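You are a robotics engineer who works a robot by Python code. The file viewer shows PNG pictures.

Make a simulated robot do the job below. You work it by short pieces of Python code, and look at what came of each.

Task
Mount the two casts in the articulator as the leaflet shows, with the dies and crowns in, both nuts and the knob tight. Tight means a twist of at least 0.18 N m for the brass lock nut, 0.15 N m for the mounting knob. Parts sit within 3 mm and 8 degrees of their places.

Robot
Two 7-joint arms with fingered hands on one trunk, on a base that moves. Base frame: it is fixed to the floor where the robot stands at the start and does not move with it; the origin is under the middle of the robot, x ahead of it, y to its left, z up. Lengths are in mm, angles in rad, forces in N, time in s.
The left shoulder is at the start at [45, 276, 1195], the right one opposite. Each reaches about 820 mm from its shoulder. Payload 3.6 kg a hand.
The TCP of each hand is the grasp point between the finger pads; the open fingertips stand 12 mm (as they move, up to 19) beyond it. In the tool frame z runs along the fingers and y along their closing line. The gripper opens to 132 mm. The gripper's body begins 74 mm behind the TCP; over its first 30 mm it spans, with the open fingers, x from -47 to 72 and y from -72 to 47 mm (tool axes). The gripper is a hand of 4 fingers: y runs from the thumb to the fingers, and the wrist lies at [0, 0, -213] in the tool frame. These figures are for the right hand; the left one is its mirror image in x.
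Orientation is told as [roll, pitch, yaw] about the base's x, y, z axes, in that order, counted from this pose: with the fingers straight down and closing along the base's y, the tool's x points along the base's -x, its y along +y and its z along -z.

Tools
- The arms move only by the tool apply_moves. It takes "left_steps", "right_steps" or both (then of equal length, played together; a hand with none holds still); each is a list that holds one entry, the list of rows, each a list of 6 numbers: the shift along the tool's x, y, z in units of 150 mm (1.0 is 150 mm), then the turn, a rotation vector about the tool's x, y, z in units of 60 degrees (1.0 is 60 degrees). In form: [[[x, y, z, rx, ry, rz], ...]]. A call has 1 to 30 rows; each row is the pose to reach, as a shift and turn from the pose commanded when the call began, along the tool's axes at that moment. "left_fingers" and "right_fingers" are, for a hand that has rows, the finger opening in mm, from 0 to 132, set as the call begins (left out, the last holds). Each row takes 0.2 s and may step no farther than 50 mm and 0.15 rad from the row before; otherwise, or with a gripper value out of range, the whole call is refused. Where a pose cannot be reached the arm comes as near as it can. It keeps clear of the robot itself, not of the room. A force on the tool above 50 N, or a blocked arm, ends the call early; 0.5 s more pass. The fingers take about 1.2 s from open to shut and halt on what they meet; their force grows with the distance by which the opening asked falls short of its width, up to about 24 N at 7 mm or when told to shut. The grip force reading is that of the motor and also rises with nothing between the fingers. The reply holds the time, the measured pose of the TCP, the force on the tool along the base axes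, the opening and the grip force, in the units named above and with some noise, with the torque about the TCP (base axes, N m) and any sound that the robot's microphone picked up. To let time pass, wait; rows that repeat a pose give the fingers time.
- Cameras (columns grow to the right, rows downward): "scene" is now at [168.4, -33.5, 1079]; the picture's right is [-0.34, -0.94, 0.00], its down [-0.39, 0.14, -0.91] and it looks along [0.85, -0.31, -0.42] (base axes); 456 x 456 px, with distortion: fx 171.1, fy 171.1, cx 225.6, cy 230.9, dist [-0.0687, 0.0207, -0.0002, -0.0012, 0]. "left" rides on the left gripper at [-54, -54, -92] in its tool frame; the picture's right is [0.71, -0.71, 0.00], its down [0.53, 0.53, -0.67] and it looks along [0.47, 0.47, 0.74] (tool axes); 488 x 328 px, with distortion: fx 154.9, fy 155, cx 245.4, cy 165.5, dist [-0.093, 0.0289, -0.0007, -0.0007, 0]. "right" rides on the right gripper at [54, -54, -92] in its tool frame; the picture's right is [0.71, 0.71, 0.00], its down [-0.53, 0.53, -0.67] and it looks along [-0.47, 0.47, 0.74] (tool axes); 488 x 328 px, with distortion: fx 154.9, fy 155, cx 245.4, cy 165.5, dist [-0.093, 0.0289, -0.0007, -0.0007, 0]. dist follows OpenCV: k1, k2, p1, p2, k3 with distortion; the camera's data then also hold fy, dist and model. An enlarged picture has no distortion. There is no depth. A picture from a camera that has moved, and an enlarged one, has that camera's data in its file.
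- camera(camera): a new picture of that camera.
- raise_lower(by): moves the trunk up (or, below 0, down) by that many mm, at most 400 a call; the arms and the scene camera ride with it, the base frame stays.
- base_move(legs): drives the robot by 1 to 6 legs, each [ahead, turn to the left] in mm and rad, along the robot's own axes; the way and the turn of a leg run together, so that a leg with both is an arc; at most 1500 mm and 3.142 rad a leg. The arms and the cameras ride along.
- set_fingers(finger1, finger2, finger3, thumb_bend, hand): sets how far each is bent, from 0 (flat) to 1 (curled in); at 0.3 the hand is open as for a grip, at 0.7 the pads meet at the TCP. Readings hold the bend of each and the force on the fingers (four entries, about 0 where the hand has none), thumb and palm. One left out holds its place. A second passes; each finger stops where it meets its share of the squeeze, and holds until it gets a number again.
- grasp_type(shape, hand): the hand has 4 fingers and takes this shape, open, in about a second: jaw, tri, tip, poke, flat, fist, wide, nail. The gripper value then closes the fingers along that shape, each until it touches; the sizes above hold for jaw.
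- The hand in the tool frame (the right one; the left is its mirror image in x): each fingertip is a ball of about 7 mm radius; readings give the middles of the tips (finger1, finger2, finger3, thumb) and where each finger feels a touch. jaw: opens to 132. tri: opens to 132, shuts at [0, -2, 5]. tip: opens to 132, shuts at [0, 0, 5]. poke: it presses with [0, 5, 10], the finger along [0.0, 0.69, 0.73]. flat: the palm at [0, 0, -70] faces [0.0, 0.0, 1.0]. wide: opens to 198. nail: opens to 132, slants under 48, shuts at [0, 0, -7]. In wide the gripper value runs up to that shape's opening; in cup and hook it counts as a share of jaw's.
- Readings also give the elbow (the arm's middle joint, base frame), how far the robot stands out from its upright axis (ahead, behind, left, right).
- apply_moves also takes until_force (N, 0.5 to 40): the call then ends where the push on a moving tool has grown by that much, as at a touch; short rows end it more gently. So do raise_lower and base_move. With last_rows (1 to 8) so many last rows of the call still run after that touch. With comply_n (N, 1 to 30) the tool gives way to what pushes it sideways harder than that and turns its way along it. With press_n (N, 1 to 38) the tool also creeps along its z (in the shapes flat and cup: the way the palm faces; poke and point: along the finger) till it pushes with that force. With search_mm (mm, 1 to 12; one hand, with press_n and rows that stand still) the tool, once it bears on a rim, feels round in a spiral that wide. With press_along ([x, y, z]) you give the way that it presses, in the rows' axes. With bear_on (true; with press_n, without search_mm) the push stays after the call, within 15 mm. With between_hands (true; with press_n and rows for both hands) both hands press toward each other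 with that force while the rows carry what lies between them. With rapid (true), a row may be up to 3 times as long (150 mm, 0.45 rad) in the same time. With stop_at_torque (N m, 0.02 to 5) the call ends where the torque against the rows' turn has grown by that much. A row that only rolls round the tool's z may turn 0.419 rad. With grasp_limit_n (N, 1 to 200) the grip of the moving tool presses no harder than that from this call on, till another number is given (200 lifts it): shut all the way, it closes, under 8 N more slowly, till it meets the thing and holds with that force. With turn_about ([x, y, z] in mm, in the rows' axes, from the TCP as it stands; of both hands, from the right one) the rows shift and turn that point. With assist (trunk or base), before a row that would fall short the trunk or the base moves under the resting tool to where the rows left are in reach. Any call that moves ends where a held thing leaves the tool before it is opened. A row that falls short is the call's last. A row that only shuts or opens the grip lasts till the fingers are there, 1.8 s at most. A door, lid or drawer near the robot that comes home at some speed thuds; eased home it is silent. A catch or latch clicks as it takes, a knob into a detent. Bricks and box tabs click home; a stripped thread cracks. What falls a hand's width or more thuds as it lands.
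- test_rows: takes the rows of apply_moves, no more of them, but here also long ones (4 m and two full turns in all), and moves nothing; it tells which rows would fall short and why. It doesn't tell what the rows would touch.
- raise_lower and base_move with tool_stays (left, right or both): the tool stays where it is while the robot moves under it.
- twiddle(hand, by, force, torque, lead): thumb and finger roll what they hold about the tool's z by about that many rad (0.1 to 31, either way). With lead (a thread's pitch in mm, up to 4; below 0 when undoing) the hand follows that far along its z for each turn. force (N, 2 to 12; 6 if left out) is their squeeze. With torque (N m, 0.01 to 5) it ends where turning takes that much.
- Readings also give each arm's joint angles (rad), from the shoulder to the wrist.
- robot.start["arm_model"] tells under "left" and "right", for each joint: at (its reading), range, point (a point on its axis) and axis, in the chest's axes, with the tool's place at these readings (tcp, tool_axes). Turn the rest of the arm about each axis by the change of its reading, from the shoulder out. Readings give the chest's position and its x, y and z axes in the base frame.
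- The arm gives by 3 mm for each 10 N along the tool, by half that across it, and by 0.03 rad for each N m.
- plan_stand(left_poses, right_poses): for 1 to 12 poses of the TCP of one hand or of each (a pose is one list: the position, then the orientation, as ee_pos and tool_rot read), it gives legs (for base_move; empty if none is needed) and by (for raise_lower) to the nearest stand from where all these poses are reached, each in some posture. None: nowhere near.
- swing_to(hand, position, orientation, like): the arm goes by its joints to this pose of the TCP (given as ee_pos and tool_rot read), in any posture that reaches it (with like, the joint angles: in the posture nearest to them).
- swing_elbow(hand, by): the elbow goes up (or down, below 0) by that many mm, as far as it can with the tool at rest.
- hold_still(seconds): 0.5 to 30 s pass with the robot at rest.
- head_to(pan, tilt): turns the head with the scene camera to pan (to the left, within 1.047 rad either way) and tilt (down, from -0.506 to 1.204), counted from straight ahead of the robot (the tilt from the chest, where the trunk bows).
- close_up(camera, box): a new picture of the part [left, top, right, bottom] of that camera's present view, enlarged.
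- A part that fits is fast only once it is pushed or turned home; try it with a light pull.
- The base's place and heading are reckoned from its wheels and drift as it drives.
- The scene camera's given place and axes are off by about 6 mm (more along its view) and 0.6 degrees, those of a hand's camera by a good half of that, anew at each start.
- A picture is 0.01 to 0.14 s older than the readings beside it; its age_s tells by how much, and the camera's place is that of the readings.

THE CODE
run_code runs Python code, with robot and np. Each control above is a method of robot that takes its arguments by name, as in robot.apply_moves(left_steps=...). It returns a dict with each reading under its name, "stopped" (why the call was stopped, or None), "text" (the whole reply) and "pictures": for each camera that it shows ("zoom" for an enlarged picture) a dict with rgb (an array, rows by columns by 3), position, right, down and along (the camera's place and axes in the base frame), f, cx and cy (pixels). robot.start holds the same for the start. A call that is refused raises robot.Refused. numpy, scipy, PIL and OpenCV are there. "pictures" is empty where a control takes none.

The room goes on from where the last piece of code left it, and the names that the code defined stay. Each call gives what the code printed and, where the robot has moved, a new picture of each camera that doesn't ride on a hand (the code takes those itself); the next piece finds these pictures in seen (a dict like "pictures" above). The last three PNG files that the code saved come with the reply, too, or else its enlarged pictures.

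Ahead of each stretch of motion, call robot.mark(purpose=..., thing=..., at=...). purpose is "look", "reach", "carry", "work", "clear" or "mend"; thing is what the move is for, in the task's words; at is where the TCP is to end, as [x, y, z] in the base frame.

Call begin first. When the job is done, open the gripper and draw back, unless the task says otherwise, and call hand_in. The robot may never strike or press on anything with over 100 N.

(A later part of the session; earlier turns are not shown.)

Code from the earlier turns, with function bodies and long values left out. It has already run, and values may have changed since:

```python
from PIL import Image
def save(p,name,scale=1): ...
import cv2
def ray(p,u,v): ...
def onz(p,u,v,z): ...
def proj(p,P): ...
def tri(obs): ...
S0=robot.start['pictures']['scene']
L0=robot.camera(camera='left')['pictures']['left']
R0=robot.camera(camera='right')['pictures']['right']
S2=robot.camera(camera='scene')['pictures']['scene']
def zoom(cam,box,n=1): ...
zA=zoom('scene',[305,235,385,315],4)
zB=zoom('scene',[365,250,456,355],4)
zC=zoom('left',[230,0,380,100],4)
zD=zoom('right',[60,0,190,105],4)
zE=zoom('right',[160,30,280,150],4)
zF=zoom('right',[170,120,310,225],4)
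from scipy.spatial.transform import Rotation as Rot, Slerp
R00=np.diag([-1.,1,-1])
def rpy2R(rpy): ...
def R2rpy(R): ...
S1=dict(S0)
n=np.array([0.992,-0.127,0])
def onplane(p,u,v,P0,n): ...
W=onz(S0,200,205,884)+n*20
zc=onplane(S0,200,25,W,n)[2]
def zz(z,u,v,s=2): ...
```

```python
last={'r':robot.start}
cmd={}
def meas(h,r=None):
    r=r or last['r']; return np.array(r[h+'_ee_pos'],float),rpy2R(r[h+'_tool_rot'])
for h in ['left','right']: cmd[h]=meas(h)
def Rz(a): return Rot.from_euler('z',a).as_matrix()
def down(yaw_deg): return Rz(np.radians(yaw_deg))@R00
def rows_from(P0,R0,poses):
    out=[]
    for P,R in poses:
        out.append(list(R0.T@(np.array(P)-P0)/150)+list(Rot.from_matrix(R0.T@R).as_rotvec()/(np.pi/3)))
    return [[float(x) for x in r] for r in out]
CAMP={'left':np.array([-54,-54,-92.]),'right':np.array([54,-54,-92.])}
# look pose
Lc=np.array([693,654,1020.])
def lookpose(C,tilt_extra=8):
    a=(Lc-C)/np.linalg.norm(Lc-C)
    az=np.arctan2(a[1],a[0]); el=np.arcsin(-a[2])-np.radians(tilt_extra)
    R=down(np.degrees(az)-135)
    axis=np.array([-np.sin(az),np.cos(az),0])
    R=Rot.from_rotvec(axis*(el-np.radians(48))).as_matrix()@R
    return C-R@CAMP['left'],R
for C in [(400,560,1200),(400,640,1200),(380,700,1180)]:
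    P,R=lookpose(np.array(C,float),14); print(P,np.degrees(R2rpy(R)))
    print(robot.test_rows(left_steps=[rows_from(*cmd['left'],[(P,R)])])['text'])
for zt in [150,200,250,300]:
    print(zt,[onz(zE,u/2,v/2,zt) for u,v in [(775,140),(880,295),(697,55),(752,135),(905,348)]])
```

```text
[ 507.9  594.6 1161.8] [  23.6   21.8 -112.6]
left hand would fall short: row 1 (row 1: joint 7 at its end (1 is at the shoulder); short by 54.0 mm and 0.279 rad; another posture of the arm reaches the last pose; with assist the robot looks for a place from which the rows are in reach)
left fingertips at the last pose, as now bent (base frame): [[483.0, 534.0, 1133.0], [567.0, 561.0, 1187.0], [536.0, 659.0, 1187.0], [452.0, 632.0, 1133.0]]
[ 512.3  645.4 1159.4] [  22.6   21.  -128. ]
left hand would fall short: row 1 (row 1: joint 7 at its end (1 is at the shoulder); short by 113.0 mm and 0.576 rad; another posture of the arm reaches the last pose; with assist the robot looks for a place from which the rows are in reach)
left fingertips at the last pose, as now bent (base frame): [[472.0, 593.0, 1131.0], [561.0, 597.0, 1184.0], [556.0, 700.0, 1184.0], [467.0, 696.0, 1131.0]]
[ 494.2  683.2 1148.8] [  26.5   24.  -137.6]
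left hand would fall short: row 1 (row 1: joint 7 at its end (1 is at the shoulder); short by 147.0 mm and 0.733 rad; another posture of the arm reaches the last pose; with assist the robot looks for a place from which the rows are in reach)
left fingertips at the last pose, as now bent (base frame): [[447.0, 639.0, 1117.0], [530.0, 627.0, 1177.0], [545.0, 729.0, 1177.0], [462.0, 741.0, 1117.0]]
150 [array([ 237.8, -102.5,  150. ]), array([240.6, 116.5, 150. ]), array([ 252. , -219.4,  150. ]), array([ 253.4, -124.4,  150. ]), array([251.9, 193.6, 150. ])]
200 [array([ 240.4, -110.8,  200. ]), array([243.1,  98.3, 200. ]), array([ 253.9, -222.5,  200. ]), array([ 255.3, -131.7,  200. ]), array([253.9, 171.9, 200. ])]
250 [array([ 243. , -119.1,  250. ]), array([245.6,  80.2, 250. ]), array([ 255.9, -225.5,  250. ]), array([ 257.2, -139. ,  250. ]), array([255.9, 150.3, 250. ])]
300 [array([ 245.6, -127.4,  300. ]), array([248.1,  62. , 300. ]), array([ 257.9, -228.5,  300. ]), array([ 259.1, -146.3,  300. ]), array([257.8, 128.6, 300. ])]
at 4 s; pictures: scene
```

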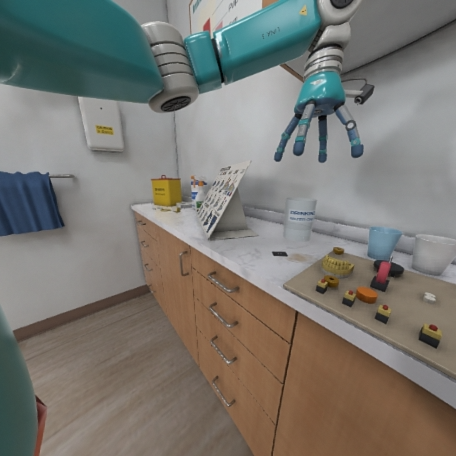

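```python
CAMR={'left':np.array([[0.7071,-0.7071,0],[0.526,0.526,-0.668],[0.4724,0.4724,0.744]]),'right':np.array([[0.7071,0.7071,0],[-0.526,0.526,-0.668],[-0.4724,0.4724,0.744]])}
def campic(h,P,R):
    p=dict(L0 if h=='left' else R0); p=dict(p); p['position']=P+R@CAMP[h]
    p['right'],p['down'],p['along']=[R@v for v in CAMR[h]]; return p
up=np.array([0.42*0.847,-0.42*0.532,0.91])
LC=np.array([[523,502,884],[756,873,884]],float); LC=np.vstack([LC,LC+up*300])
for C in [(400,560,1200),(380,600,1200),(420,520,1220)]:
  for roll in [-30,-50,30,50]:
    C=np.array(C,float); P,R=lookpose(C,18); a=(Lc-C)/np.linalg.norm(Lc-C)
    R=Rot.from_rotvec(a*np.radians(roll)).as_matrix()@R; P=C-R@CAMP['left']
    print(C,roll,P,np.degrees(R2rpy(R)),np.degrees(Rot.from_matrix(R@R00.T).magnitude()).round(),proj(campic('left',P,R),LC).round().tolist())
    print('   ',robot.test_rows(left_steps=[rows_from(*cmd['left'],[(P,R)])])['text'][:110])
```

```text
[ 400.  560. 1200.] -30 [ 503.1  610.1 1166.1] [ 40.    1.9 -92.8] 100.0 [[276.0, -142.0], [301.0, 131.0], [67.0, 72.0], [236.0, 191.0]]
    left hand would fall short: row 1 (row 1: joint 7 at its end (1 is at the shoulder); short by 24.0 mm and 0.10
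[ 400.  560. 1200.] -50 [ 497.   617.2 1159.8] [ 44.7 -14.7 -83.2] 88.0 [[348.0, -93.0], [291.0, 149.0], [63.0, -13.0], [212.0, 184.0]]
    every row is in reach
left fingertips at the last pose, as now bent (base frame): [[508.0, 547.0, 1177.0], [55
[ 400.  560. 1200.] 30 [ 513.   579.3 1166.1] [   2.4   40.  -140. ] 143.0 [[96.0, -1.0], [289.0, 70.0], [150.0, 221.0], [305.0, 164.0]]
    left hand would fall short: row 1 (row 1: joint 7 at its end (1 is at the shoulder); short by 67.0 mm and 0.43
[ 400.  560. 1200.] 50 [ 512.2  570.  1159.8] [ -20.3   42.9 -165.4] 159.0 [[89.0, 67.0], [272.0, 56.0], [192.0, 243.0], [320.0, 141.0]]
    left hand would fall short: row 1 (row 1: joint 3, 7 at its end (1 is at the shoulder); short by 75.0 mm and 0
[ 380.  600. 1200.] -30 [ 489.5  635.3 1167.6] [  40.8    2.1 -100.8] 107.0 [[247.0, -113.0], [309.0, 130.0], [83.0, 85.0], [245.0, 193.0]]
    left hand would fall short: row 1 (row 1: joint 7 at its end (1 is at the shoulder); short by 58.0 mm and 0.24
[ 380.  600. 1200.] -50 [ 484.6  643.2 1161.3] [ 45.5 -14.6 -91.4] 95.0 [[318.0, -88.0], [299.0, 150.0], [82.0, 14.0], [219.0, 188.0]]
    left hand would fall short: row 1 (row 1: joint 7 at its end (1 is at the shoulder); short by 49.0 mm and 0.17
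[ 380.  600. 1200.] 30 [ 495.   603.4 1167.6] [   2.8   40.7 -147.8] 151.0 [[102.0, 30.0], [293.0, 61.0], [160.0, 219.0], [312.0, 158.0]]
    left hand would fall short: row 1 (row 1: joint 7 at its end (1 is at the shoulder); short by 91.0 mm and 0.57
[ 380.  600. 1200.] 50 [ 493.   594.4 1161.3] [ -20.4   43.7 -173.4] 166.0 [[99.0, 90.0], [272.0, 45.0], [201.0, 239.0], [325.0, 132.0]]
    left hand would fall short: row 1 (row 1: joint 7 at its end (1 is at the shoulder); short by 93.0 mm and 0.64
[ 420.  520. 1220.] -30 [ 513.   583.7 1180.2] [ 37.2   0.8 -84.6] 91.0 [[303.0, -109.0], [290.0, 133.0], [72.0, 53.0], [226.0, 189.0]]
    every row is in reach
left fingertips at the last pose, as now bent (base frame): [[522.0, 512.0, 1177.0], [57
[ 420.  520. 1220.] -50 [ 505.7  589.7 1174.1] [ 41.7 -15.3 -74.1] 80.0 [[360.0, -53.0], [281.0, 147.0], [78.0, -31.0], [203.0, 179.0]]
    every row is in reach
left fingertips at the last pose, as now bent (base frame): [[528.0, 523.0, 1192.0], [55
[ 420.  520. 1220.] 30 [ 527.3  554.6 1180.2] [   1.    37.2 -132.5] 135.0 [[113.0, -22.0], [284.0, 82.0], [141.0, 210.0], [298.0, 171.0]]
    left hand would fall short: row 1 (row 1: joint 7 at its end (1 is at the shoulder); short by 57.0 mm and 0.36
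[ 420.  520. 1220.] 50 [ 527.5  545.2 1174.1] [ -20.1   39.9 -156.9] 152.0 [[96.0, 45.0], [271.0, 70.0], [181.0, 235.0], [315.0, 151.0]]
    left hand would fall short: row 1 (row 1: joint 7 at its end (1 is at the shoulder); short by 73.0 mm and 0.52
at 4 s; pictures: scene
```

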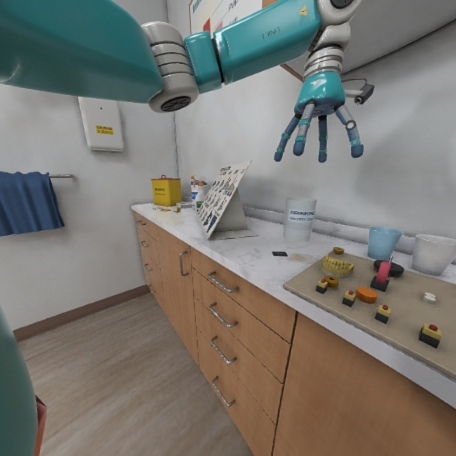

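```python
from scipy.optimize import least_squares
AM=robot.start['arm_model']
def chest(r=None):
    r=r or last['r']; return np.array(r['chest position'],float),np.array(r['chest axes'],float).T
def fk(h,q,ch=None,pts=False):
    m=AM[h]; c,A=ch or chest(); R=np.eye(3); t=np.zeros(3); J=[]
    for i in range(7):
        p=np.array(m['point'][i]); J.append(c+A@(R@p+t))
        Ri=Rot.from_rotvec(np.array(m['axis'][i])*(q[i]-m['at'][i])).as_matrix()
        t=t+R@(p-Ri@p); R=R@Ri
    P=c+A@(R@np.array(m['tcp'])+t); RR=A@R@np.array(m['tool_axes']).T
    return (P,RR,J) if pts else (P,RR)
def ik(h,P,R,q0=None,ch=None):
    q0=np.array(q0 if q0 is not None else last['r'][h+'_joint angles'],float); lo,hi=np.array(AM[h]['range']).T
    def f(q):
        p,r=fk(h,q,ch); return np.r_[(p-P),200*Rot.from_matrix(R.T@r).as_rotvec(),0.5*(q-q0)]
    s=least_squares(f,np.clip(q0,lo+1e-3,hi-1e-3),bounds=(lo,hi)); return s.x,np.linalg.norm(s.fun[:6])
print(fk('left',robot.start['left_joint angles'])[0],fk('right',robot.start['right_joint angles'])[0])
mask=np.zeros((328,488),np.uint8)
for poly in [[(130,80),(150,70),(170,85),(168,140),(190,235),(135,270),(116,150)],[(315,85),(335,70),(355,85),(366,150),(356,260),(290,235),(316,140)],[(183,188),(202,188),(204,245),(185,245)],[(286,188),(303,188),(300,245),(282,245)],[(100,328),(135,262),(190,238),(300,244),(360,262),(385,328)]]:
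    cv2.fillPoly(mask,[np.int32(poly)],1)
G=np.array([LC[0]+(LC[1]-LC[0])*a+up*300*b for a in np.linspace(0.02,0.98,12) for b in np.linspace(0.02,0.9,9)])
res=[]
for cx in [220,270,320]:
 for cy in [460,520,580]:
  for cz in [1150,1230]:
   for roll in [-20,-40,-60,-80]:
    for te in [0,10,20]:
     for da in [-10,0,10]:
      C=np.array([cx,cy,cz],float); a=(Lc-C)/np.linalg.norm(Lc-C); P,R=lookpose(C,0)
      R=R@Rot.from_rotvec(CAMR['left'][0]*np.radians(-te)+CAMR['left'][1]*np.radians(da)).as_matrix()
      R=Rot.from_rotvec(a*np.radians(roll)).as_matrix()@R; P=C-R@CAMP['left']
      uv=proj(campic('left',P,R),G).round().astype(int); ok=(uv[:,0]>=0)&(uv[:,0]<488)&(uv[:,1]>=0)&(uv[:,1]<328)
      vis=(mask[uv[ok,1],uv[ok,0]]==0).sum()/len(G); cs=-a@np.array([-.77,.48,.42])
      if vis>0.985: res.append((np.linalg.norm(Lc-C)/930/cs,np.degrees(Rot.from_matrix(R@R00.T).magnitude()),C,roll,te,da,P,R,vis))
res.sort(key=lambda x:x[0]+x[1]/100)
for x in res[:12]:
    q,e=ik('left',x[6],x[7]); print(round(x[0],2),round(x[1]),x[2:7],np.degrees(R2rpy(x[7])),q.round(2).tolist(),round(e,1))
```

```text
[ 525.8  184.2 1143.3] [ 346.9 -232.8 1168.8]
0.65 74 (array([ 270.,  580., 1230.]), -80, 20, 10, array([ 356.5,  634.9, 1168.3])) [ 40.1 -39.4 -68.4] [2.25, 2.41, -1.95, 1.68, -1.06, 1.11, -2.85] 0.0
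0.65 79 (array([ 270.,  580., 1230.]), -80, 10, 10, array([ 362.3,  615.7, 1162.9])) [ 36.9 -44.2 -74.7] [0.33, 1.03, 1.04, 1.58, -1.71, 2.01, -2.7] 0.0
0.74 70 (array([ 270.,  520., 1230.]), -80, 20, 10, array([ 349.1,  586.1, 1169.5])) [ 41.1 -39.6 -61.3] [2.12, 2.5, -1.83, 2.0, -1.25, 0.97, -2.49] 0.0
0.7 77 (array([ 220.,  580., 1230.]), -80, 20, 10, array([ 309.9,  633.7, 1172.3])) [ 43.2 -39.9 -71.4] [2.33, 2.57, -1.88, 1.75, -1.12, 1.25, -2.87] 0.0
0.84 64 (array([ 320.,  460., 1230.]), -80, 20, 10, array([ 385.4,  538.1, 1167.5])) [ 39.5 -39.3 -50.4] [1.77, 2.35, -1.62, 2.2, -1.54, 0.76, -1.9] 0.0
0.65 83 (array([ 270.,  580., 1230.]), -80, 20, 0, array([ 367.4,  633.4, 1185.6])) [ 52.7 -39.8 -78.7] [2.41, 2.47, -2.02, 1.69, -1.08, 1.06, -2.95] 0.0
0.74 75 (array([ 270.,  520., 1230.]), -80, 10, 10, array([ 357.5,  567.9, 1164.2])) [ 38.  -44.3 -67.7] [2.24, 2.47, -1.95, 1.91, -1.09, 1.04, -2.65] 0.0
0.6 91 (array([ 320.,  580., 1230.]), -60, 10, 0, array([ 422.8,  614.5, 1179.7])) [ 43.9 -27.  -90.2] [2.97, 2.32, -2.42, 1.53, -1.33, 1.34, -3.0] 20.4
0.7 82 (array([ 220.,  580., 1230.]), -80, 10, 10, array([ 315.6,  614.5, 1167. ])) [ 40.3 -44.4 -78. ] [2.45, 2.53, -1.97, 1.66, -1.02, 1.37, -2.95] 0.0
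0.79 73 (array([ 220.,  520., 1230.]), -80, 20, 10, array([ 303.3,  584.3, 1173.2])) [ 43.9 -40.  -64.9] [1.57, 2.57, -1.57, 2.01, -0.78, 0.78, -2.86] 11.5
0.7 83 (array([ 320.,  520., 1230.]), -60, 20, 0, array([ 412.1,  586.5, 1192.7])) [ 49.7 -22.1 -76.5] [1.9, 2.25, -1.7, 1.89, -1.25, 0.84, -2.75] 0.0
0.69 83 (array([ 220.,  580., 1150.]), -80, 20, 10, array([ 317.3,  634.8, 1107.2])) [ 54.3 -40.8 -78.5] [0.1, 0.78, 1.26, 1.83, -1.75, 1.84, -2.89] 0.0
at 4 s; pictures: none, as the robot has not moved
```

```python
def path(start,wps,step=42,astep=0.125,blend=40,ease=True,minrows=1):
    "poses along start->wps with rounded corners"
    K=[start]+list(wps); Ps=np.array([k[0] for k in K],float); Rs=Rot.from_matrix([k[1] for k in K])
    seg=np.array([max(np.linalg.norm(Ps[i+1]-Ps[i]),(Rs[i].inv()*Rs[i+1]).magnitude()*step/astep,1e-3) for i in range(len(K)-1)])
    s=np.r_[0,np.cumsum(seg)]; L=s[-1]; sl=Slerp(s,Rs)
    def pos(x): return np.array([np.interp(x,s,Ps[:,j]) for j in range(3)])
    def posb(x):
        for i in range(1,len(K)-1):
            b=min(blend,seg[i-1]/2,seg[i]/2)
            if abs(x-s[i])<b:
                t=(x-s[i]+b)/(2*b); return (1-t)**2*pos(s[i]-b)+2*t*(1-t)*Ps[i]+t*t*pos(s[i]+b)
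        return pos(x)
    n=max(minrows,int(np.ceil(L/step)))
    while True:
        w=np.ones(n)
        if ease and n>=3:
            w[0]=0.55; w[-1]=0.3; w[-2]=min(w[-2],0.7)
        xs=np.cumsum(w)/w.sum()*L
        if np.diff(np.r_[0,xs]).max()<=step*1.001: break
        n+=1
    xs[-1]=L
    return [(posb(x),sl(min(x,L)).as_matrix()) for x in xs]
def brief(r,h):
    P,R=meas(h,r)
    s=f"t={r['time_s']} {h} P={P} rpy={np.degrees(R2rpy(R))} F={r[h+'_wrist_force']} T={r[h+'_torque']} open={r[h+'_opening']} grip={r[h+'_finger_force']} q={np.round(r[h+'_joint angles'],2).tolist()} stopped={r['stopped']}"
    known=('time_s','left_','right_','trunk travel','robot x','stands out','chest ','head pan')
    extra=[l for l in r['text'].split('\n') if not l.startswith(known)]
    print(s,*extra,sep='\n   ')
def run(h,poses,fingers=None,quiet=False,**kw):
    r=None
    for i in range(0,len(poses),30):
        ch=poses[i:i+30]; a={h+'_steps':[rows_from(*cmd[h],ch)]}
        if fingers is not None and i==0: a[h+'_fingers']=float(fingers)
        r=robot.apply_moves(**a,**kw); last['r']=r
        if r['stopped'] or any(k in kw for k in('press_n','comply_n')): cmd[h]=meas(h,r)
        else: cmd[h]=(np.array(ch[-1][0],float),ch[-1][1])
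        if r['stopped']: break
    if not quiet or r['stopped']: brief(r,h)
    return r
def test(h,poses):
    t=robot.test_rows(**{h+'_steps':[rows_from(*cmd[h],poses[:30])]})['text']; return t.split('\n')[0]
Pl=np.array([385.,545,1168]); Rl=rpy2R(np.radians([39.5,-39.3,-51]))
pp=path(cmd['left'],[(Pl,Rl)]); print(len(pp),test('left',pp))
if 'every row' in test('left',pp):
    robot.mark(purpose='look',thing='leaflet',at=Pl.tolist())
    r=run('left',pp); print(r['left_elbow'],r['pictures'].keys())
    p=robot.camera(camera='left')['pictures']['left']; save(p,'a.png',2); print(proj(p,LC))
```

```text
11 every row is in reach
t=7.0 left P=[ 383.1  545.4 1169.8] rpy=[ 39.2 -39.1 -50.8] F=[-0.2, 0.0, 0.0] T=[0.0, 0.0, -0.01] open=132.0 grip=0.0 q=[1.4, 2.38, -1.37, 2.18, -1.36, 0.6, -2.0] stopped=None
   left joints allow a turn about the tool's z of: [1.047, -5.76]
[-75.9, 544.1, 1303.2] dict_keys([])
[[316.3  62.9]
 [236.1 145.3]
 [146.7 -29.1]
 [160.6 134.7]]
at 7 s; pictures: scene, a.png
```

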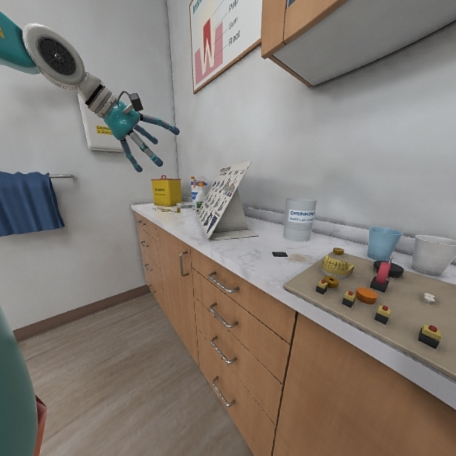

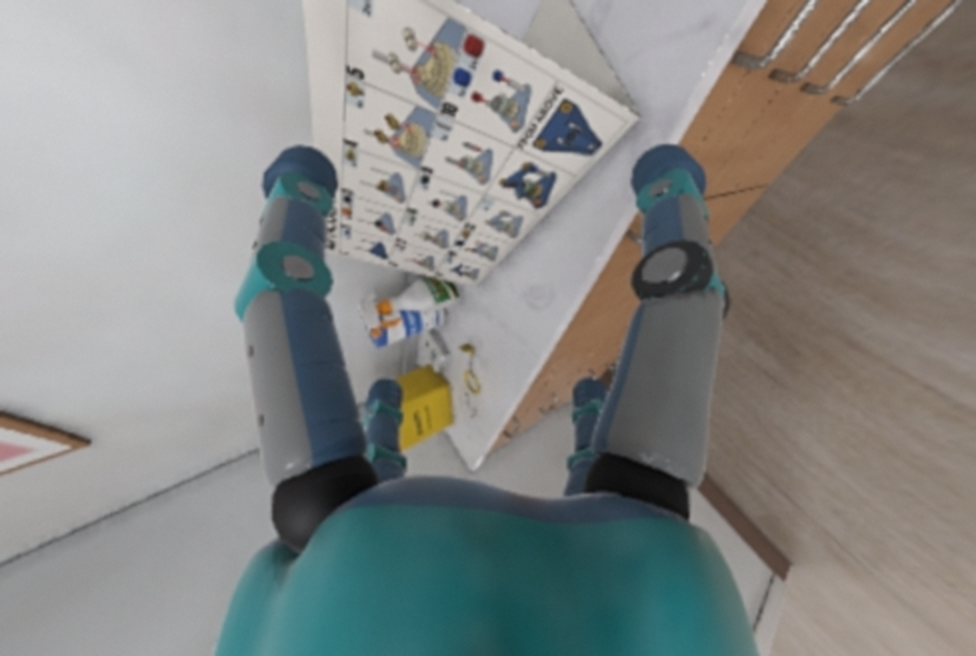

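```python
def mosaic(cam,O,U,V,W,H,res,tile=(78,52),n=3,pad=0.8):
    "orthoimage of the plane O+U*x+V*y (mm), from zoom tiles"
    p=robot.camera(camera=cam)['pictures'][cam]; hh,ww=p['rgb'].shape[:2]
    xs,ys=np.meshgrid(np.arange(0,W,res),np.arange(0,H,res)); X=(np.array(O)+xs[...,None]*U+ys[...,None]*V).reshape(-1,3)
    uv=proj(p,X); ok=(uv[:,0]>0)&(uv[:,0]<ww)&(uv[:,1]>0)&(uv[:,1]<hh)
    acc=np.zeros(xs.shape+(3,)); wt=np.zeros(xs.shape)
    u0,v0=uv[ok].min(0); u1,v1=uv[ok].max(0)
    for a in np.arange(u0-2,u1,tile[0]*pad):
        for b in np.arange(v0-2,v1,tile[1]*pad):
            a=min(max(a,0),ww-tile[0]); b=min(max(b,0),hh-tile[1])
            if not (ok&(uv[:,0]>a)&(uv[:,0]<a+tile[0])&(uv[:,1]>b)&(uv[:,1]<b+tile[1])).any(): continue
            z=zoom(cam,[a,b,a+tile[0],b+tile[1]],n); m=proj(z,X).reshape(xs.shape+(2,)).astype(np.float32)
            w=np.clip(np.minimum(np.minimum(m[...,0],ww-1-m[...,0]),np.minimum(m[...,1],hh-1-m[...,1])),0,30)
            acc+=cv2.remap(z['rgb'],m[...,0],m[...,1],cv2.INTER_CUBIC)*w[...,None]; wt+=w
    return (acc/np.maximum(wt,1e-6)[...,None]).clip(0,255).astype(np.uint8)
U=(LC[0]-LC[1])/np.linalg.norm(LC[0]-LC[1])
M=mosaic('left',LC[1]+up*290-U*15,U,-up,470,300,0.2)
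Image.fromarray(M).resize((1410,900),Image.LANCZOS).save('a.png'); Image.fromarray(M).save('leaflet_full.jpg')
```

```text
at 7 s; pictures: a.png
```

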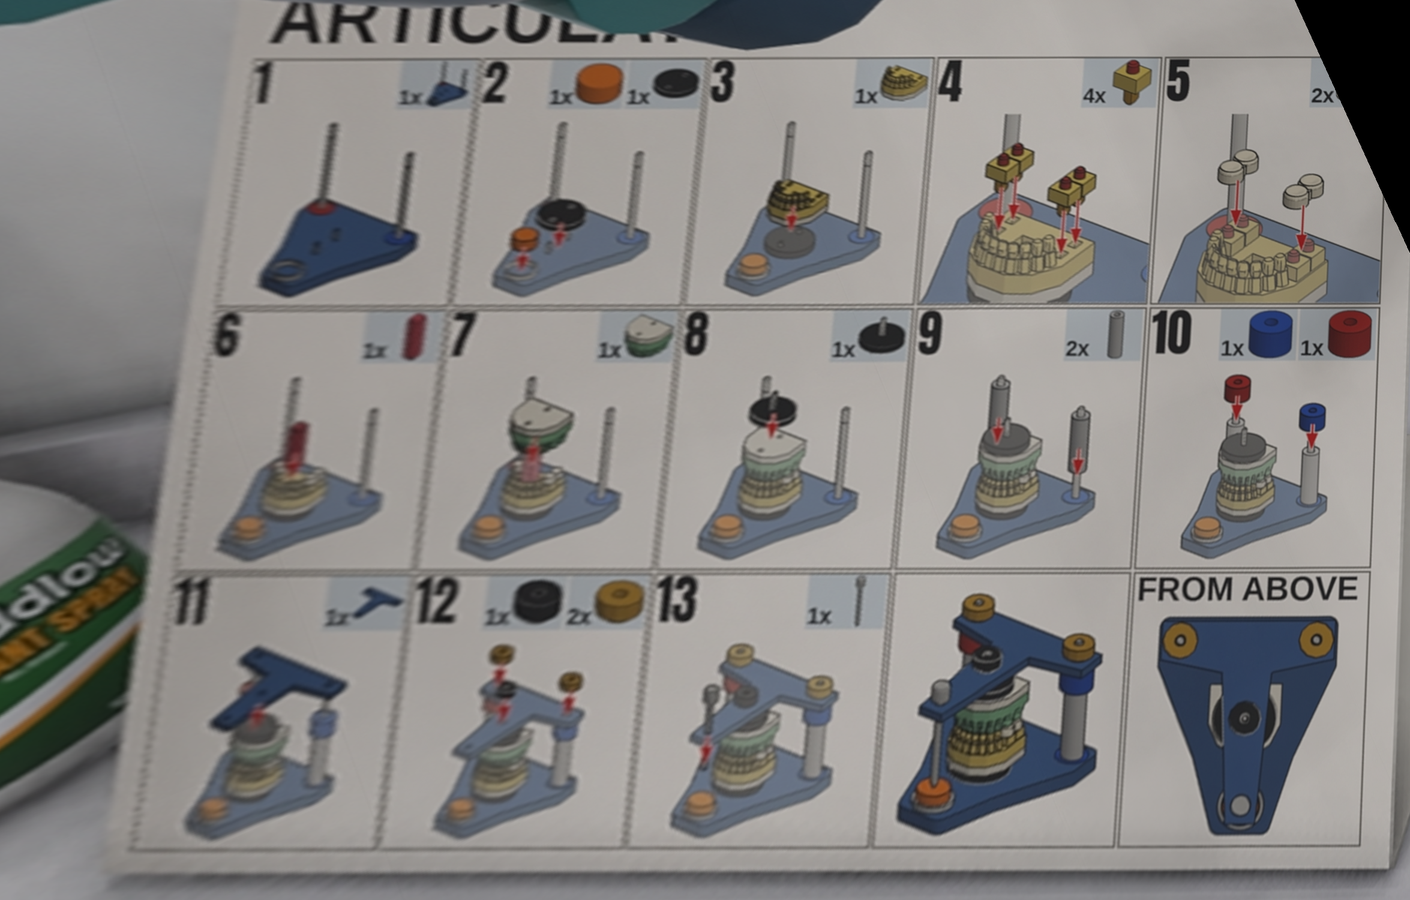

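```python
k=M.shape[1]/1410
def crop(b,name,s=2):
    im=Image.fromarray(M).crop([int(x*k) for x in b]); im.resize((int(im.width*s),int(im.height*s)),Image.LANCZOS).save(name)
crop((915,55,1390,310),'a.png',1.8); crop((170,305,920,575),'b.png',1.25); crop((640,565,1380,850),'c.png',1.25)
```

```text
at 7 s; pictures: a.png, b.png, c.png
```

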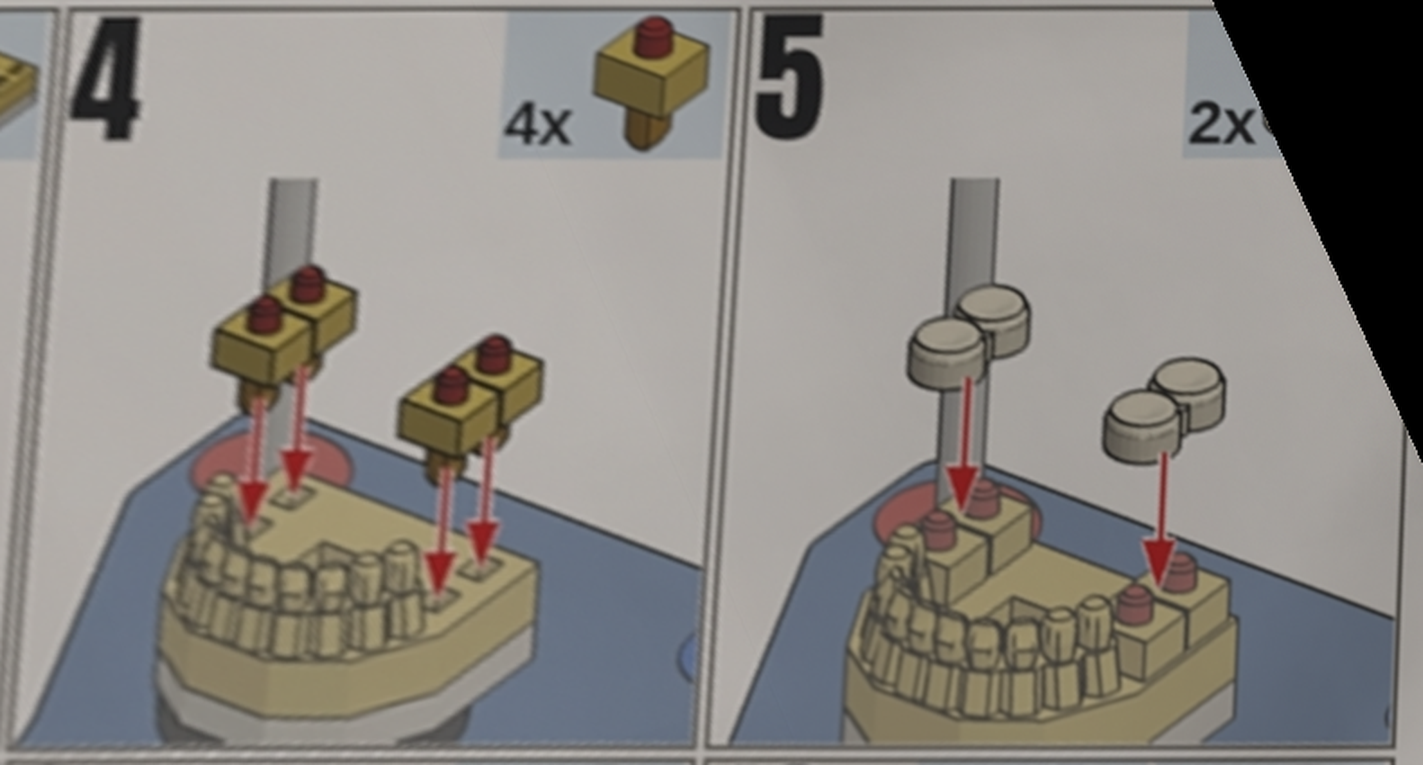

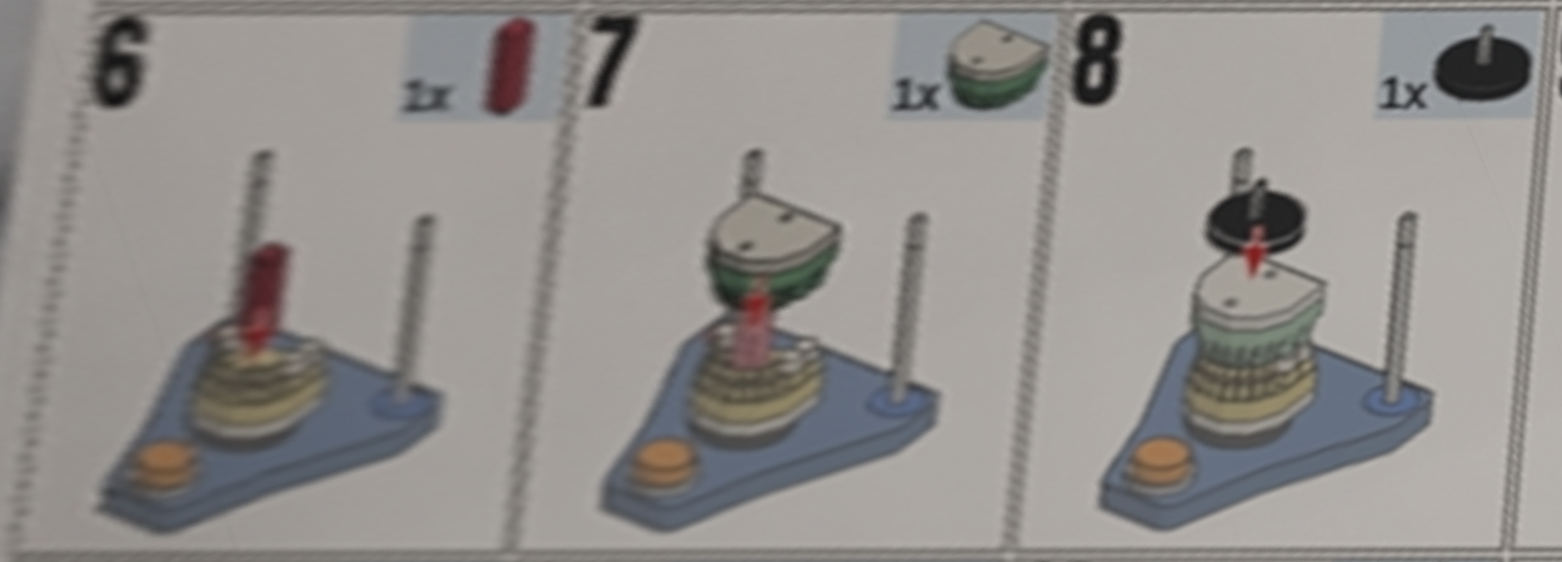

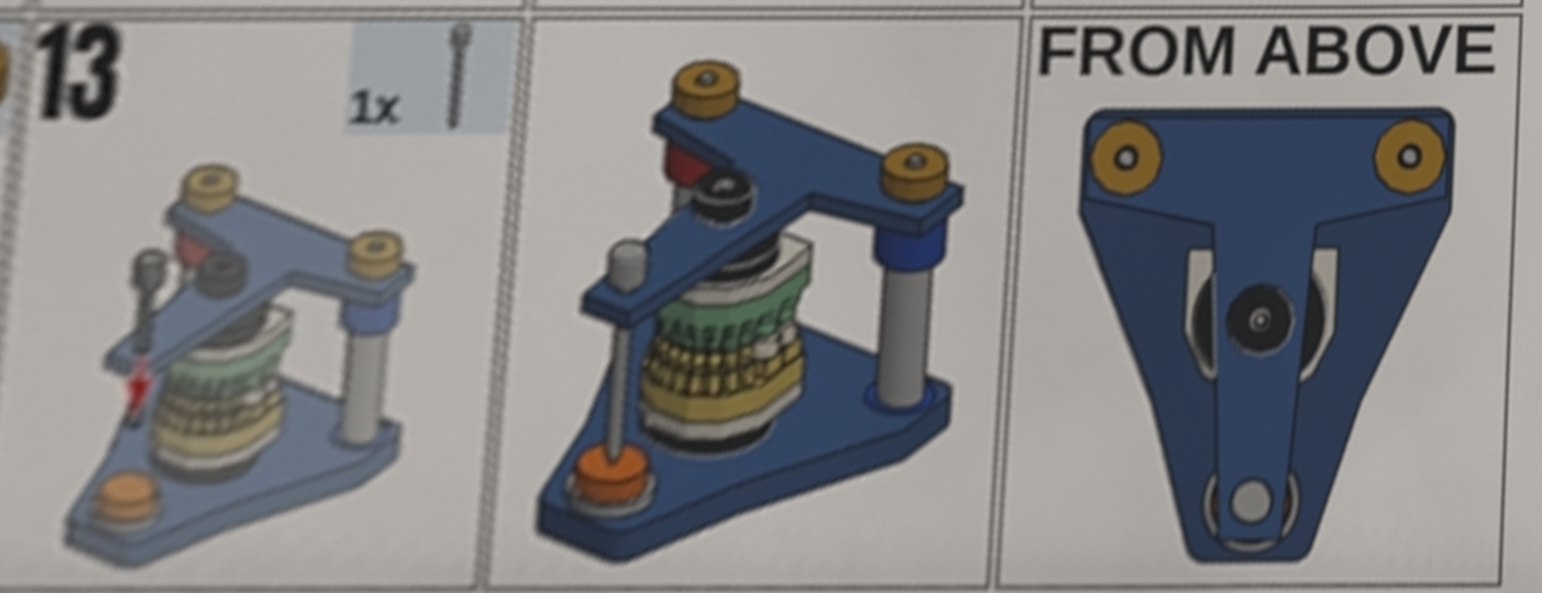

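```python
from PIL import ImageDraw
def ortho(cam,x0,x1,y0,y1,z,res=0.4,name='a.png',grid=20,n=3,tile=None):
    "top view: up=+x, left=+y"
    tile=tile or ((76,76) if cam=='scene' else (78,52))
    A=mosaic(cam,(x1,y1,z),np.array([0,-1.,0]),np.array([-1.,0,0]),y1-y0,x1-x0,res,tile=tile,n=n)
    im=Image.fromarray(A); d=ImageDraw.Draw(im)
    if grid:
        for x in range(int(np.ceil(x0/grid))*grid,int(x1)+1,grid):
            for y in range(int(np.ceil(y0/grid))*grid,int(y1)+1,grid):
                u,v=(y1-y)/res,(x1-x)/res; d.line([u-2,v,u+2,v],fill=(0,255,255)); d.line([u,v-2,u,v+2],fill=(0,255,255))
            d.text((2,(x1-x)/res-5),str(x),fill=(255,255,0))
        for y in range(int(np.ceil(y0/grid))*grid,int(y1)+1,grid): d.text(((y1-y)/res-10,2),str(y),fill=(255,255,0))
    if name: im.save(name)
    return A
A=ortho('right',340,720,-540,200,892,res=0.5,grid=40)
```

```text
at 7 s; pictures: a.png
```

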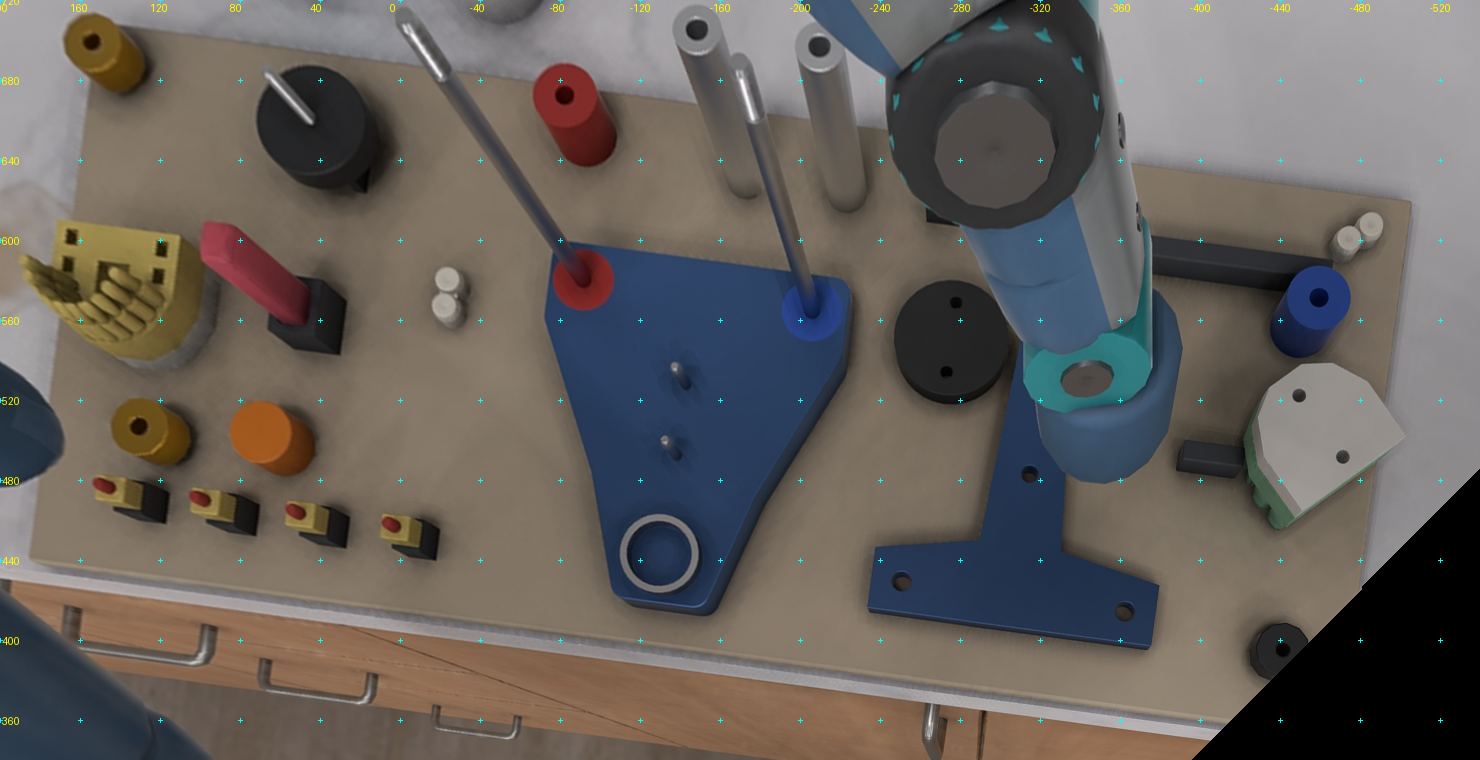

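```python
c0,A0=chest(robot.start)
def chest_at(x,y,th): return (np.array([x,y,0])+Rz(th)@c0, Rz(th)@A0)
qL=robot.start['left_joint angles']; qR=robot.start['right_joint angles']
keys={'left':[('orange',495,51,900,-87),('ring',432,-142,925,-87),('cast',560,128,905,-97),('castP',505,-145,935,-97),('key',562,42,930,-97),('uplate',650,28,900,-97),('uplateP',505,-145,1010,-97),('red',648,-93,900,-97),('redP',561,-106,1040,-97),('nut',678,130,900,-97),('nutB',547,-212,1020,-97)],
'right':[('lplate',547,-276,898,-7),('die1',465,118,910,-7),('dieP',520,-120,945,-7),('crown1',571,-25,898,-7),('crown2',598,-476,898,-54),('ucast',485,-445,915,-145),('ucastP',505,-145,1010,-7),('sleeve',630,-175,950,-7),('sleeveP',561,-106,1090,-7),('arm',480,-315,898,-97),('armP',510,-146,1040,83),('knob',392,-437,900,-7),('nut',495,115,900,-7),('pin',618,-272,1000,-7),('pinP',432,-142,1120,-7)]}
for st in [(100,-7,-0.136),(115,-8,-0.136)]:
  ch=chest_at(*st); print(st)
  for h in keys:
    for nme,x,y,z,yw in keys[h]:
        q0=np.array(qL if h=='left' else qR); q0[6]+=np.radians(yw)*(1 if h=='left' else -1)
        q,e=ik(h,np.array([x,y,z],float),down(yw),q0,ch); print('  ',h,nme,q.round(2).tolist(),round(e,1))
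```

```text
(100, -7, -0.136)
   left orange [1.23, 0.69, -1.24, 1.95, -1.79, 1.56, -1.48] 0.0
   left ring [1.49, 0.12, -1.29, 1.51, -1.72, 1.57, -1.29] 0.0
   left cast [1.21, 0.9, -1.22, 1.85, -1.72, 1.5, -1.95] 0.0
   left castP [1.54, 0.12, -1.28, 1.25, -1.67, 1.54, -1.72] 0.0
   left key [1.34, 0.67, -1.22, 1.69, -1.69, 1.56, -1.86] 0.0
   left uplate [1.37, 0.5, -1.27, 1.19, -1.69, 1.48, -2.18] 0.0
   left uplateP [1.67, 0.17, -1.21, 1.26, -1.56, 1.63, -1.71] 0.0
   left red [1.52, 0.05, -1.3, 0.59, -1.65, 1.46, -2.31] 0.0
   left redP [1.69, 0.27, -1.19, 1.18, -1.53, 1.67, -1.88] 0.0
   left nut [1.3, 0.72, -1.24, 1.25, -1.67, 1.47, -2.35] 0.0
   left nutB [1.84, -0.2, -1.2, 0.45, -1.53, 1.62, -2.12] 0.0
   right lplate [1.18, 0.83, -1.16, 1.65, 1.39, -1.53, -0.55] 0.0
   right die1 [1.58, -0.18, -1.31, 1.07, 1.45, -1.5, -0.05] 0.0
   right dieP [1.37, 0.52, -1.19, 1.66, 1.44, -1.62, -0.2] 0.0
   right crown1 [1.46, 0.15, -1.29, 1.11, 1.42, -1.5, -0.36] 0.0
   right crown2 [1.15, 0.99, -1.12, 1.17, 1.48, -1.47, -0.38] 0.0
   right ucast [0.98, 1.3, -1.02, 1.81, 1.49, -1.46, 1.54] 0.0
   right ucastP [1.44, 0.63, -1.09, 1.77, 1.55, -1.73, -0.17] 0.0
   right sleeve [1.45, 0.47, -1.2, 1.14, 1.47, -1.58, -0.65] 0.0
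   right sleeveP [1.66, 0.47, -1.07, 1.37, 1.64, -1.8, -0.34] 0.0
   right arm [1.06, 1.04, -1.1, 1.95, 1.38, -1.52, 1.08] 0.0
   right armP [1.49, 0.63, -1.06, 1.73, 1.6, -1.76, -1.76] 0.0
   right knob [0.84, 1.53, -1.05, 2.17, 1.46, -1.31, -0.73] 0.0
   right nut [1.58, -0.22, -1.32, 0.9, 1.45, -1.47, -0.18] 0.0
   right pin [1.42, 0.73, -1.12, 1.3, 1.52, -1.67, -0.74] 0.0
   right pinP [1.61, 0.7, -0.93, 1.96, 1.84, -1.86, 0.06] 0.0
(115, -8, -0.136)
   left orange [1.22, 0.7, -1.24, 2.0, -1.8, 1.57, -1.43] 0.0
   left ring [1.48, 0.11, -1.29, 1.55, -1.73, 1.57, -1.24] 0.0
   left cast [1.2, 0.91, -1.21, 1.91, -1.73, 1.5, -1.91] 0.0
   left castP [1.53, 0.13, -1.28, 1.31, -1.68, 1.55, -1.66] 0.0
   left key [1.33, 0.68, -1.22, 1.75, -1.7, 1.56, -1.81] 0.0
   left uplate [1.36, 0.53, -1.27, 1.28, -1.7, 1.49, -2.12] 0.0
   left uplateP [1.66, 0.17, -1.21, 1.32, -1.56, 1.63, -1.65] 0.0
   left red [1.5, 0.11, -1.3, 0.76, -1.66, 1.46, -2.2] 0.0
   left redP [1.68, 0.29, -1.18, 1.26, -1.52, 1.67, -1.82] 0.0
   left nut [1.29, 0.75, -1.24, 1.35, -1.68, 1.47, -2.29] 0.0
   left nutB [1.81, -0.14, -1.2, 0.64, -1.54, 1.62, -2.0] 0.0
   right lplate [1.17, 0.86, -1.15, 1.73, 1.38, -1.53, -0.51] 0.0
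   right die1 [1.58, -0.17, -1.31, 1.14, 1.44, -1.5, 0.01] 0.0
   right dieP [1.36, 0.53, -1.18, 1.72, 1.43, -1.63, -0.15] 0.0
   right crown1 [1.44, 0.17, -1.29, 1.2, 1.4, -1.51, -0.29] 0.0
   right crown2 [1.12, 1.04, -1.11, 1.26, 1.48, -1.46, -0.33] 0.0
   right ucast [0.95, 1.34, -1.02, 1.87, 1.49, -1.45, 1.56] 0.0
   right ucastP [1.43, 0.64, -1.08, 1.83, 1.56, -1.73, -0.12] 0.0
   right sleeve [1.43, 0.5, -1.19, 1.24, 1.47, -1.59, -0.59] 0.0
   right sleeveP [1.65, 0.49, -1.06, 1.45, 1.65, -1.81, -0.28] 0.0
   right arm [1.04, 1.07, -1.09, 2.01, 1.37, -1.53, 1.12] 0.0
   right armP [1.48, 0.64, -1.05, 1.8, 1.61, -1.77, -1.71] 0.0
   right knob [0.83, 1.57, -1.06, 2.22, 1.46, -1.28, -0.71] 0.0
   right nut [1.57, -0.2, -1.32, 0.99, 1.44, -1.48, -0.11] 0.0
   right pin [1.4, 0.76, -1.1, 1.39, 1.52, -1.68, -0.69] 0.0
   right pinP [1.61, 0.71, -0.92, 2.01, 1.86, -1.85, 0.12] 0.0
at 7 s; pictures: none, as the robot has not moved
```

```python
th=-0.136; Bp=np.array([110,-7.5,0])
Pw=np.array([495,51,1040.]); Pl=Rz(-th)@(Pw-Bp); Rl=down(-87-np.degrees(th))
pp=path(cmd['left'],[(Pl,Rl)]); t=test('left',pp); print(Pl,len(pp),t)
if 'every row' in t:
    robot.mark(purpose='reach',thing='orange incisal table',at=Pw.tolist())
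    r=run('left',pp); print(r['left_elbow'])
    r=robot.base_move(legs=[[110,th]]); last['r']=r; print(r['text'])
    for h in cmd: cmd[h]=meas(h)
    r=robot.head_to(pan=-0.25,tilt=0.6); last['r']=r
```

```text
[ 373.5  110.2 1040. ] 13 every row is in reach
t=10.1 left P=[ 374.4  111.7 1040.3] rpy=[ -0.1   0.1 -79.2] F=[-0.2, 0.7, -0.1] T=[-0.01, 0.01, -0.03] open=132.0 grip=0.0 q=[1.6, 0.82, -1.2, 2.0, -1.39, 1.61, -1.43] stopped=None
   left joints allow a turn about the tool's z of: [1.571, -4.538]
[330.4, 398.0, 1244.2]
time_s: 11.9
left_ee_pos: [495.9, 57.9, 1041.3]
left_tool_rot: [0.0, 0.001, -1.515]
left_wrist_force: [-0.6, -0.4, -0.7]
left_torque: [0.01, 0.0, -0.05]
left_opening: 132.0
left_finger_force: 0.1
left_shape: jaw
left_bend: [0.3, 0.3, 0.3, 0.3]
left_finger forces: [0.0, 0.0, 0.0, 0.1, 0.0, 0.0]
left_fingertips: [[-73.5, -0.7, 4.8], [-0.7, 72.0, 4.8], [73.3, -0.3, 5.1], [-0.9, -73.5, 4.4]]
left_joint angles: [1.597, 0.822, -1.201, 2.005, -1.388, 1.606, -1.429]
left_elbow: [490.7, 347.3, 1243.0]
right_ee_pos: [425.5, -279.0, 1167.8]
right_tool_rot: [0.0, 0.0, -0.133]
right_wrist_force: [0.0, 0.4, 0.0]
right_torque: [-0.03, -0.03, -0.04]
right_opening: 132.0
right_finger_force: 0.0
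right_shape: jaw
right_bend: [0.3, 0.3, 0.3, 0.3]
right_finger forces: [0.0, 0.0, 0.0, 0.0, 0.1, 0.1]
right_fingertips: [[71.8, 0.5, 5.1], [0.3, 72.0, 5.3], [-72.4, -0.6, 5.4], [0.2, -72.3, 5.0]]
right_joint angles: [1.515, 1.133, -0.747, 2.053, 2.012, -1.97, -0.194]
right_elbow: [316.6, -515.4, 1259.3]
trunk travel left (down, up): [-449.0, 227.0]
robot x, y, heading: [112.4, -4.2, -0.132]
stands out: [453.0, 250.0, 454.0, 553.0]
chest position: [116.8, -4.0, 1171.0]
chest axes: [[0.991, -0.1319, -0.0215], [0.1319, 0.9913, 0.0003], [0.0213, -0.0031, 0.9998]]
head pan, tilt: [0.752, 0.298]
at 14 s; pictures: scene
```

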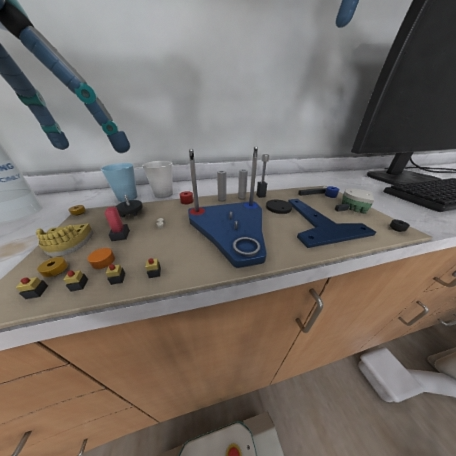

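```python
for c in ['left','right']:
    p=robot.camera(camera=c)['pictures'][c]; save(p,c+'.png',2); print({k:np.round(v,4).tolist() for k,v in p.items() if k in('position','right','down','along')})
p=robot.camera(camera='scene')['pictures']['scene']; print({k:np.round(v,4).tolist() for k,v in p.items() if k in('position','right','down','along')})
z=zoom('scene',[180,140,285,275],4); save(z,'s.png',2)
for i in range(4):
    p=robot.camera(camera='left')['pictures']['left']; print(p['position'],np.round(p['along'],4).tolist())
```

```text
{'position': [444.9, 1.2, 1133.6], 'right': [-0.7465, 0.6653, 0.002], 'down': [0.4957, 0.5541, 0.6688], 'along': [0.4439, 0.5002, -0.7435]}
{'position': [365.7, -325.9, 1257.8], 'right': [-0.6084, 0.7936, -0.0005], 'down': [0.5904, 0.453, 0.668], 'along': [0.5304, 0.4062, -0.7442]}
{'position': [274.3, -48.0, 1061.2], 'right': [-0.3724, -0.9281, 0.0002], 'down': [-0.5251, 0.2105, -0.8246], 'along': [0.7652, -0.3072, -0.5657]}
[ 444.9    1.2 1133.6] [0.4439, 0.5002, -0.7435]
[ 444.9    1.2 1133.6] [0.4439, 0.5002, -0.7435]
[ 444.9    1.2 1133.6] [0.4439, 0.5002, -0.7435]
[ 444.9    1.2 1133.6] [0.4439, 0.5002, -0.7435]
at 14 s; pictures: left.png, right.png, s.png
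```

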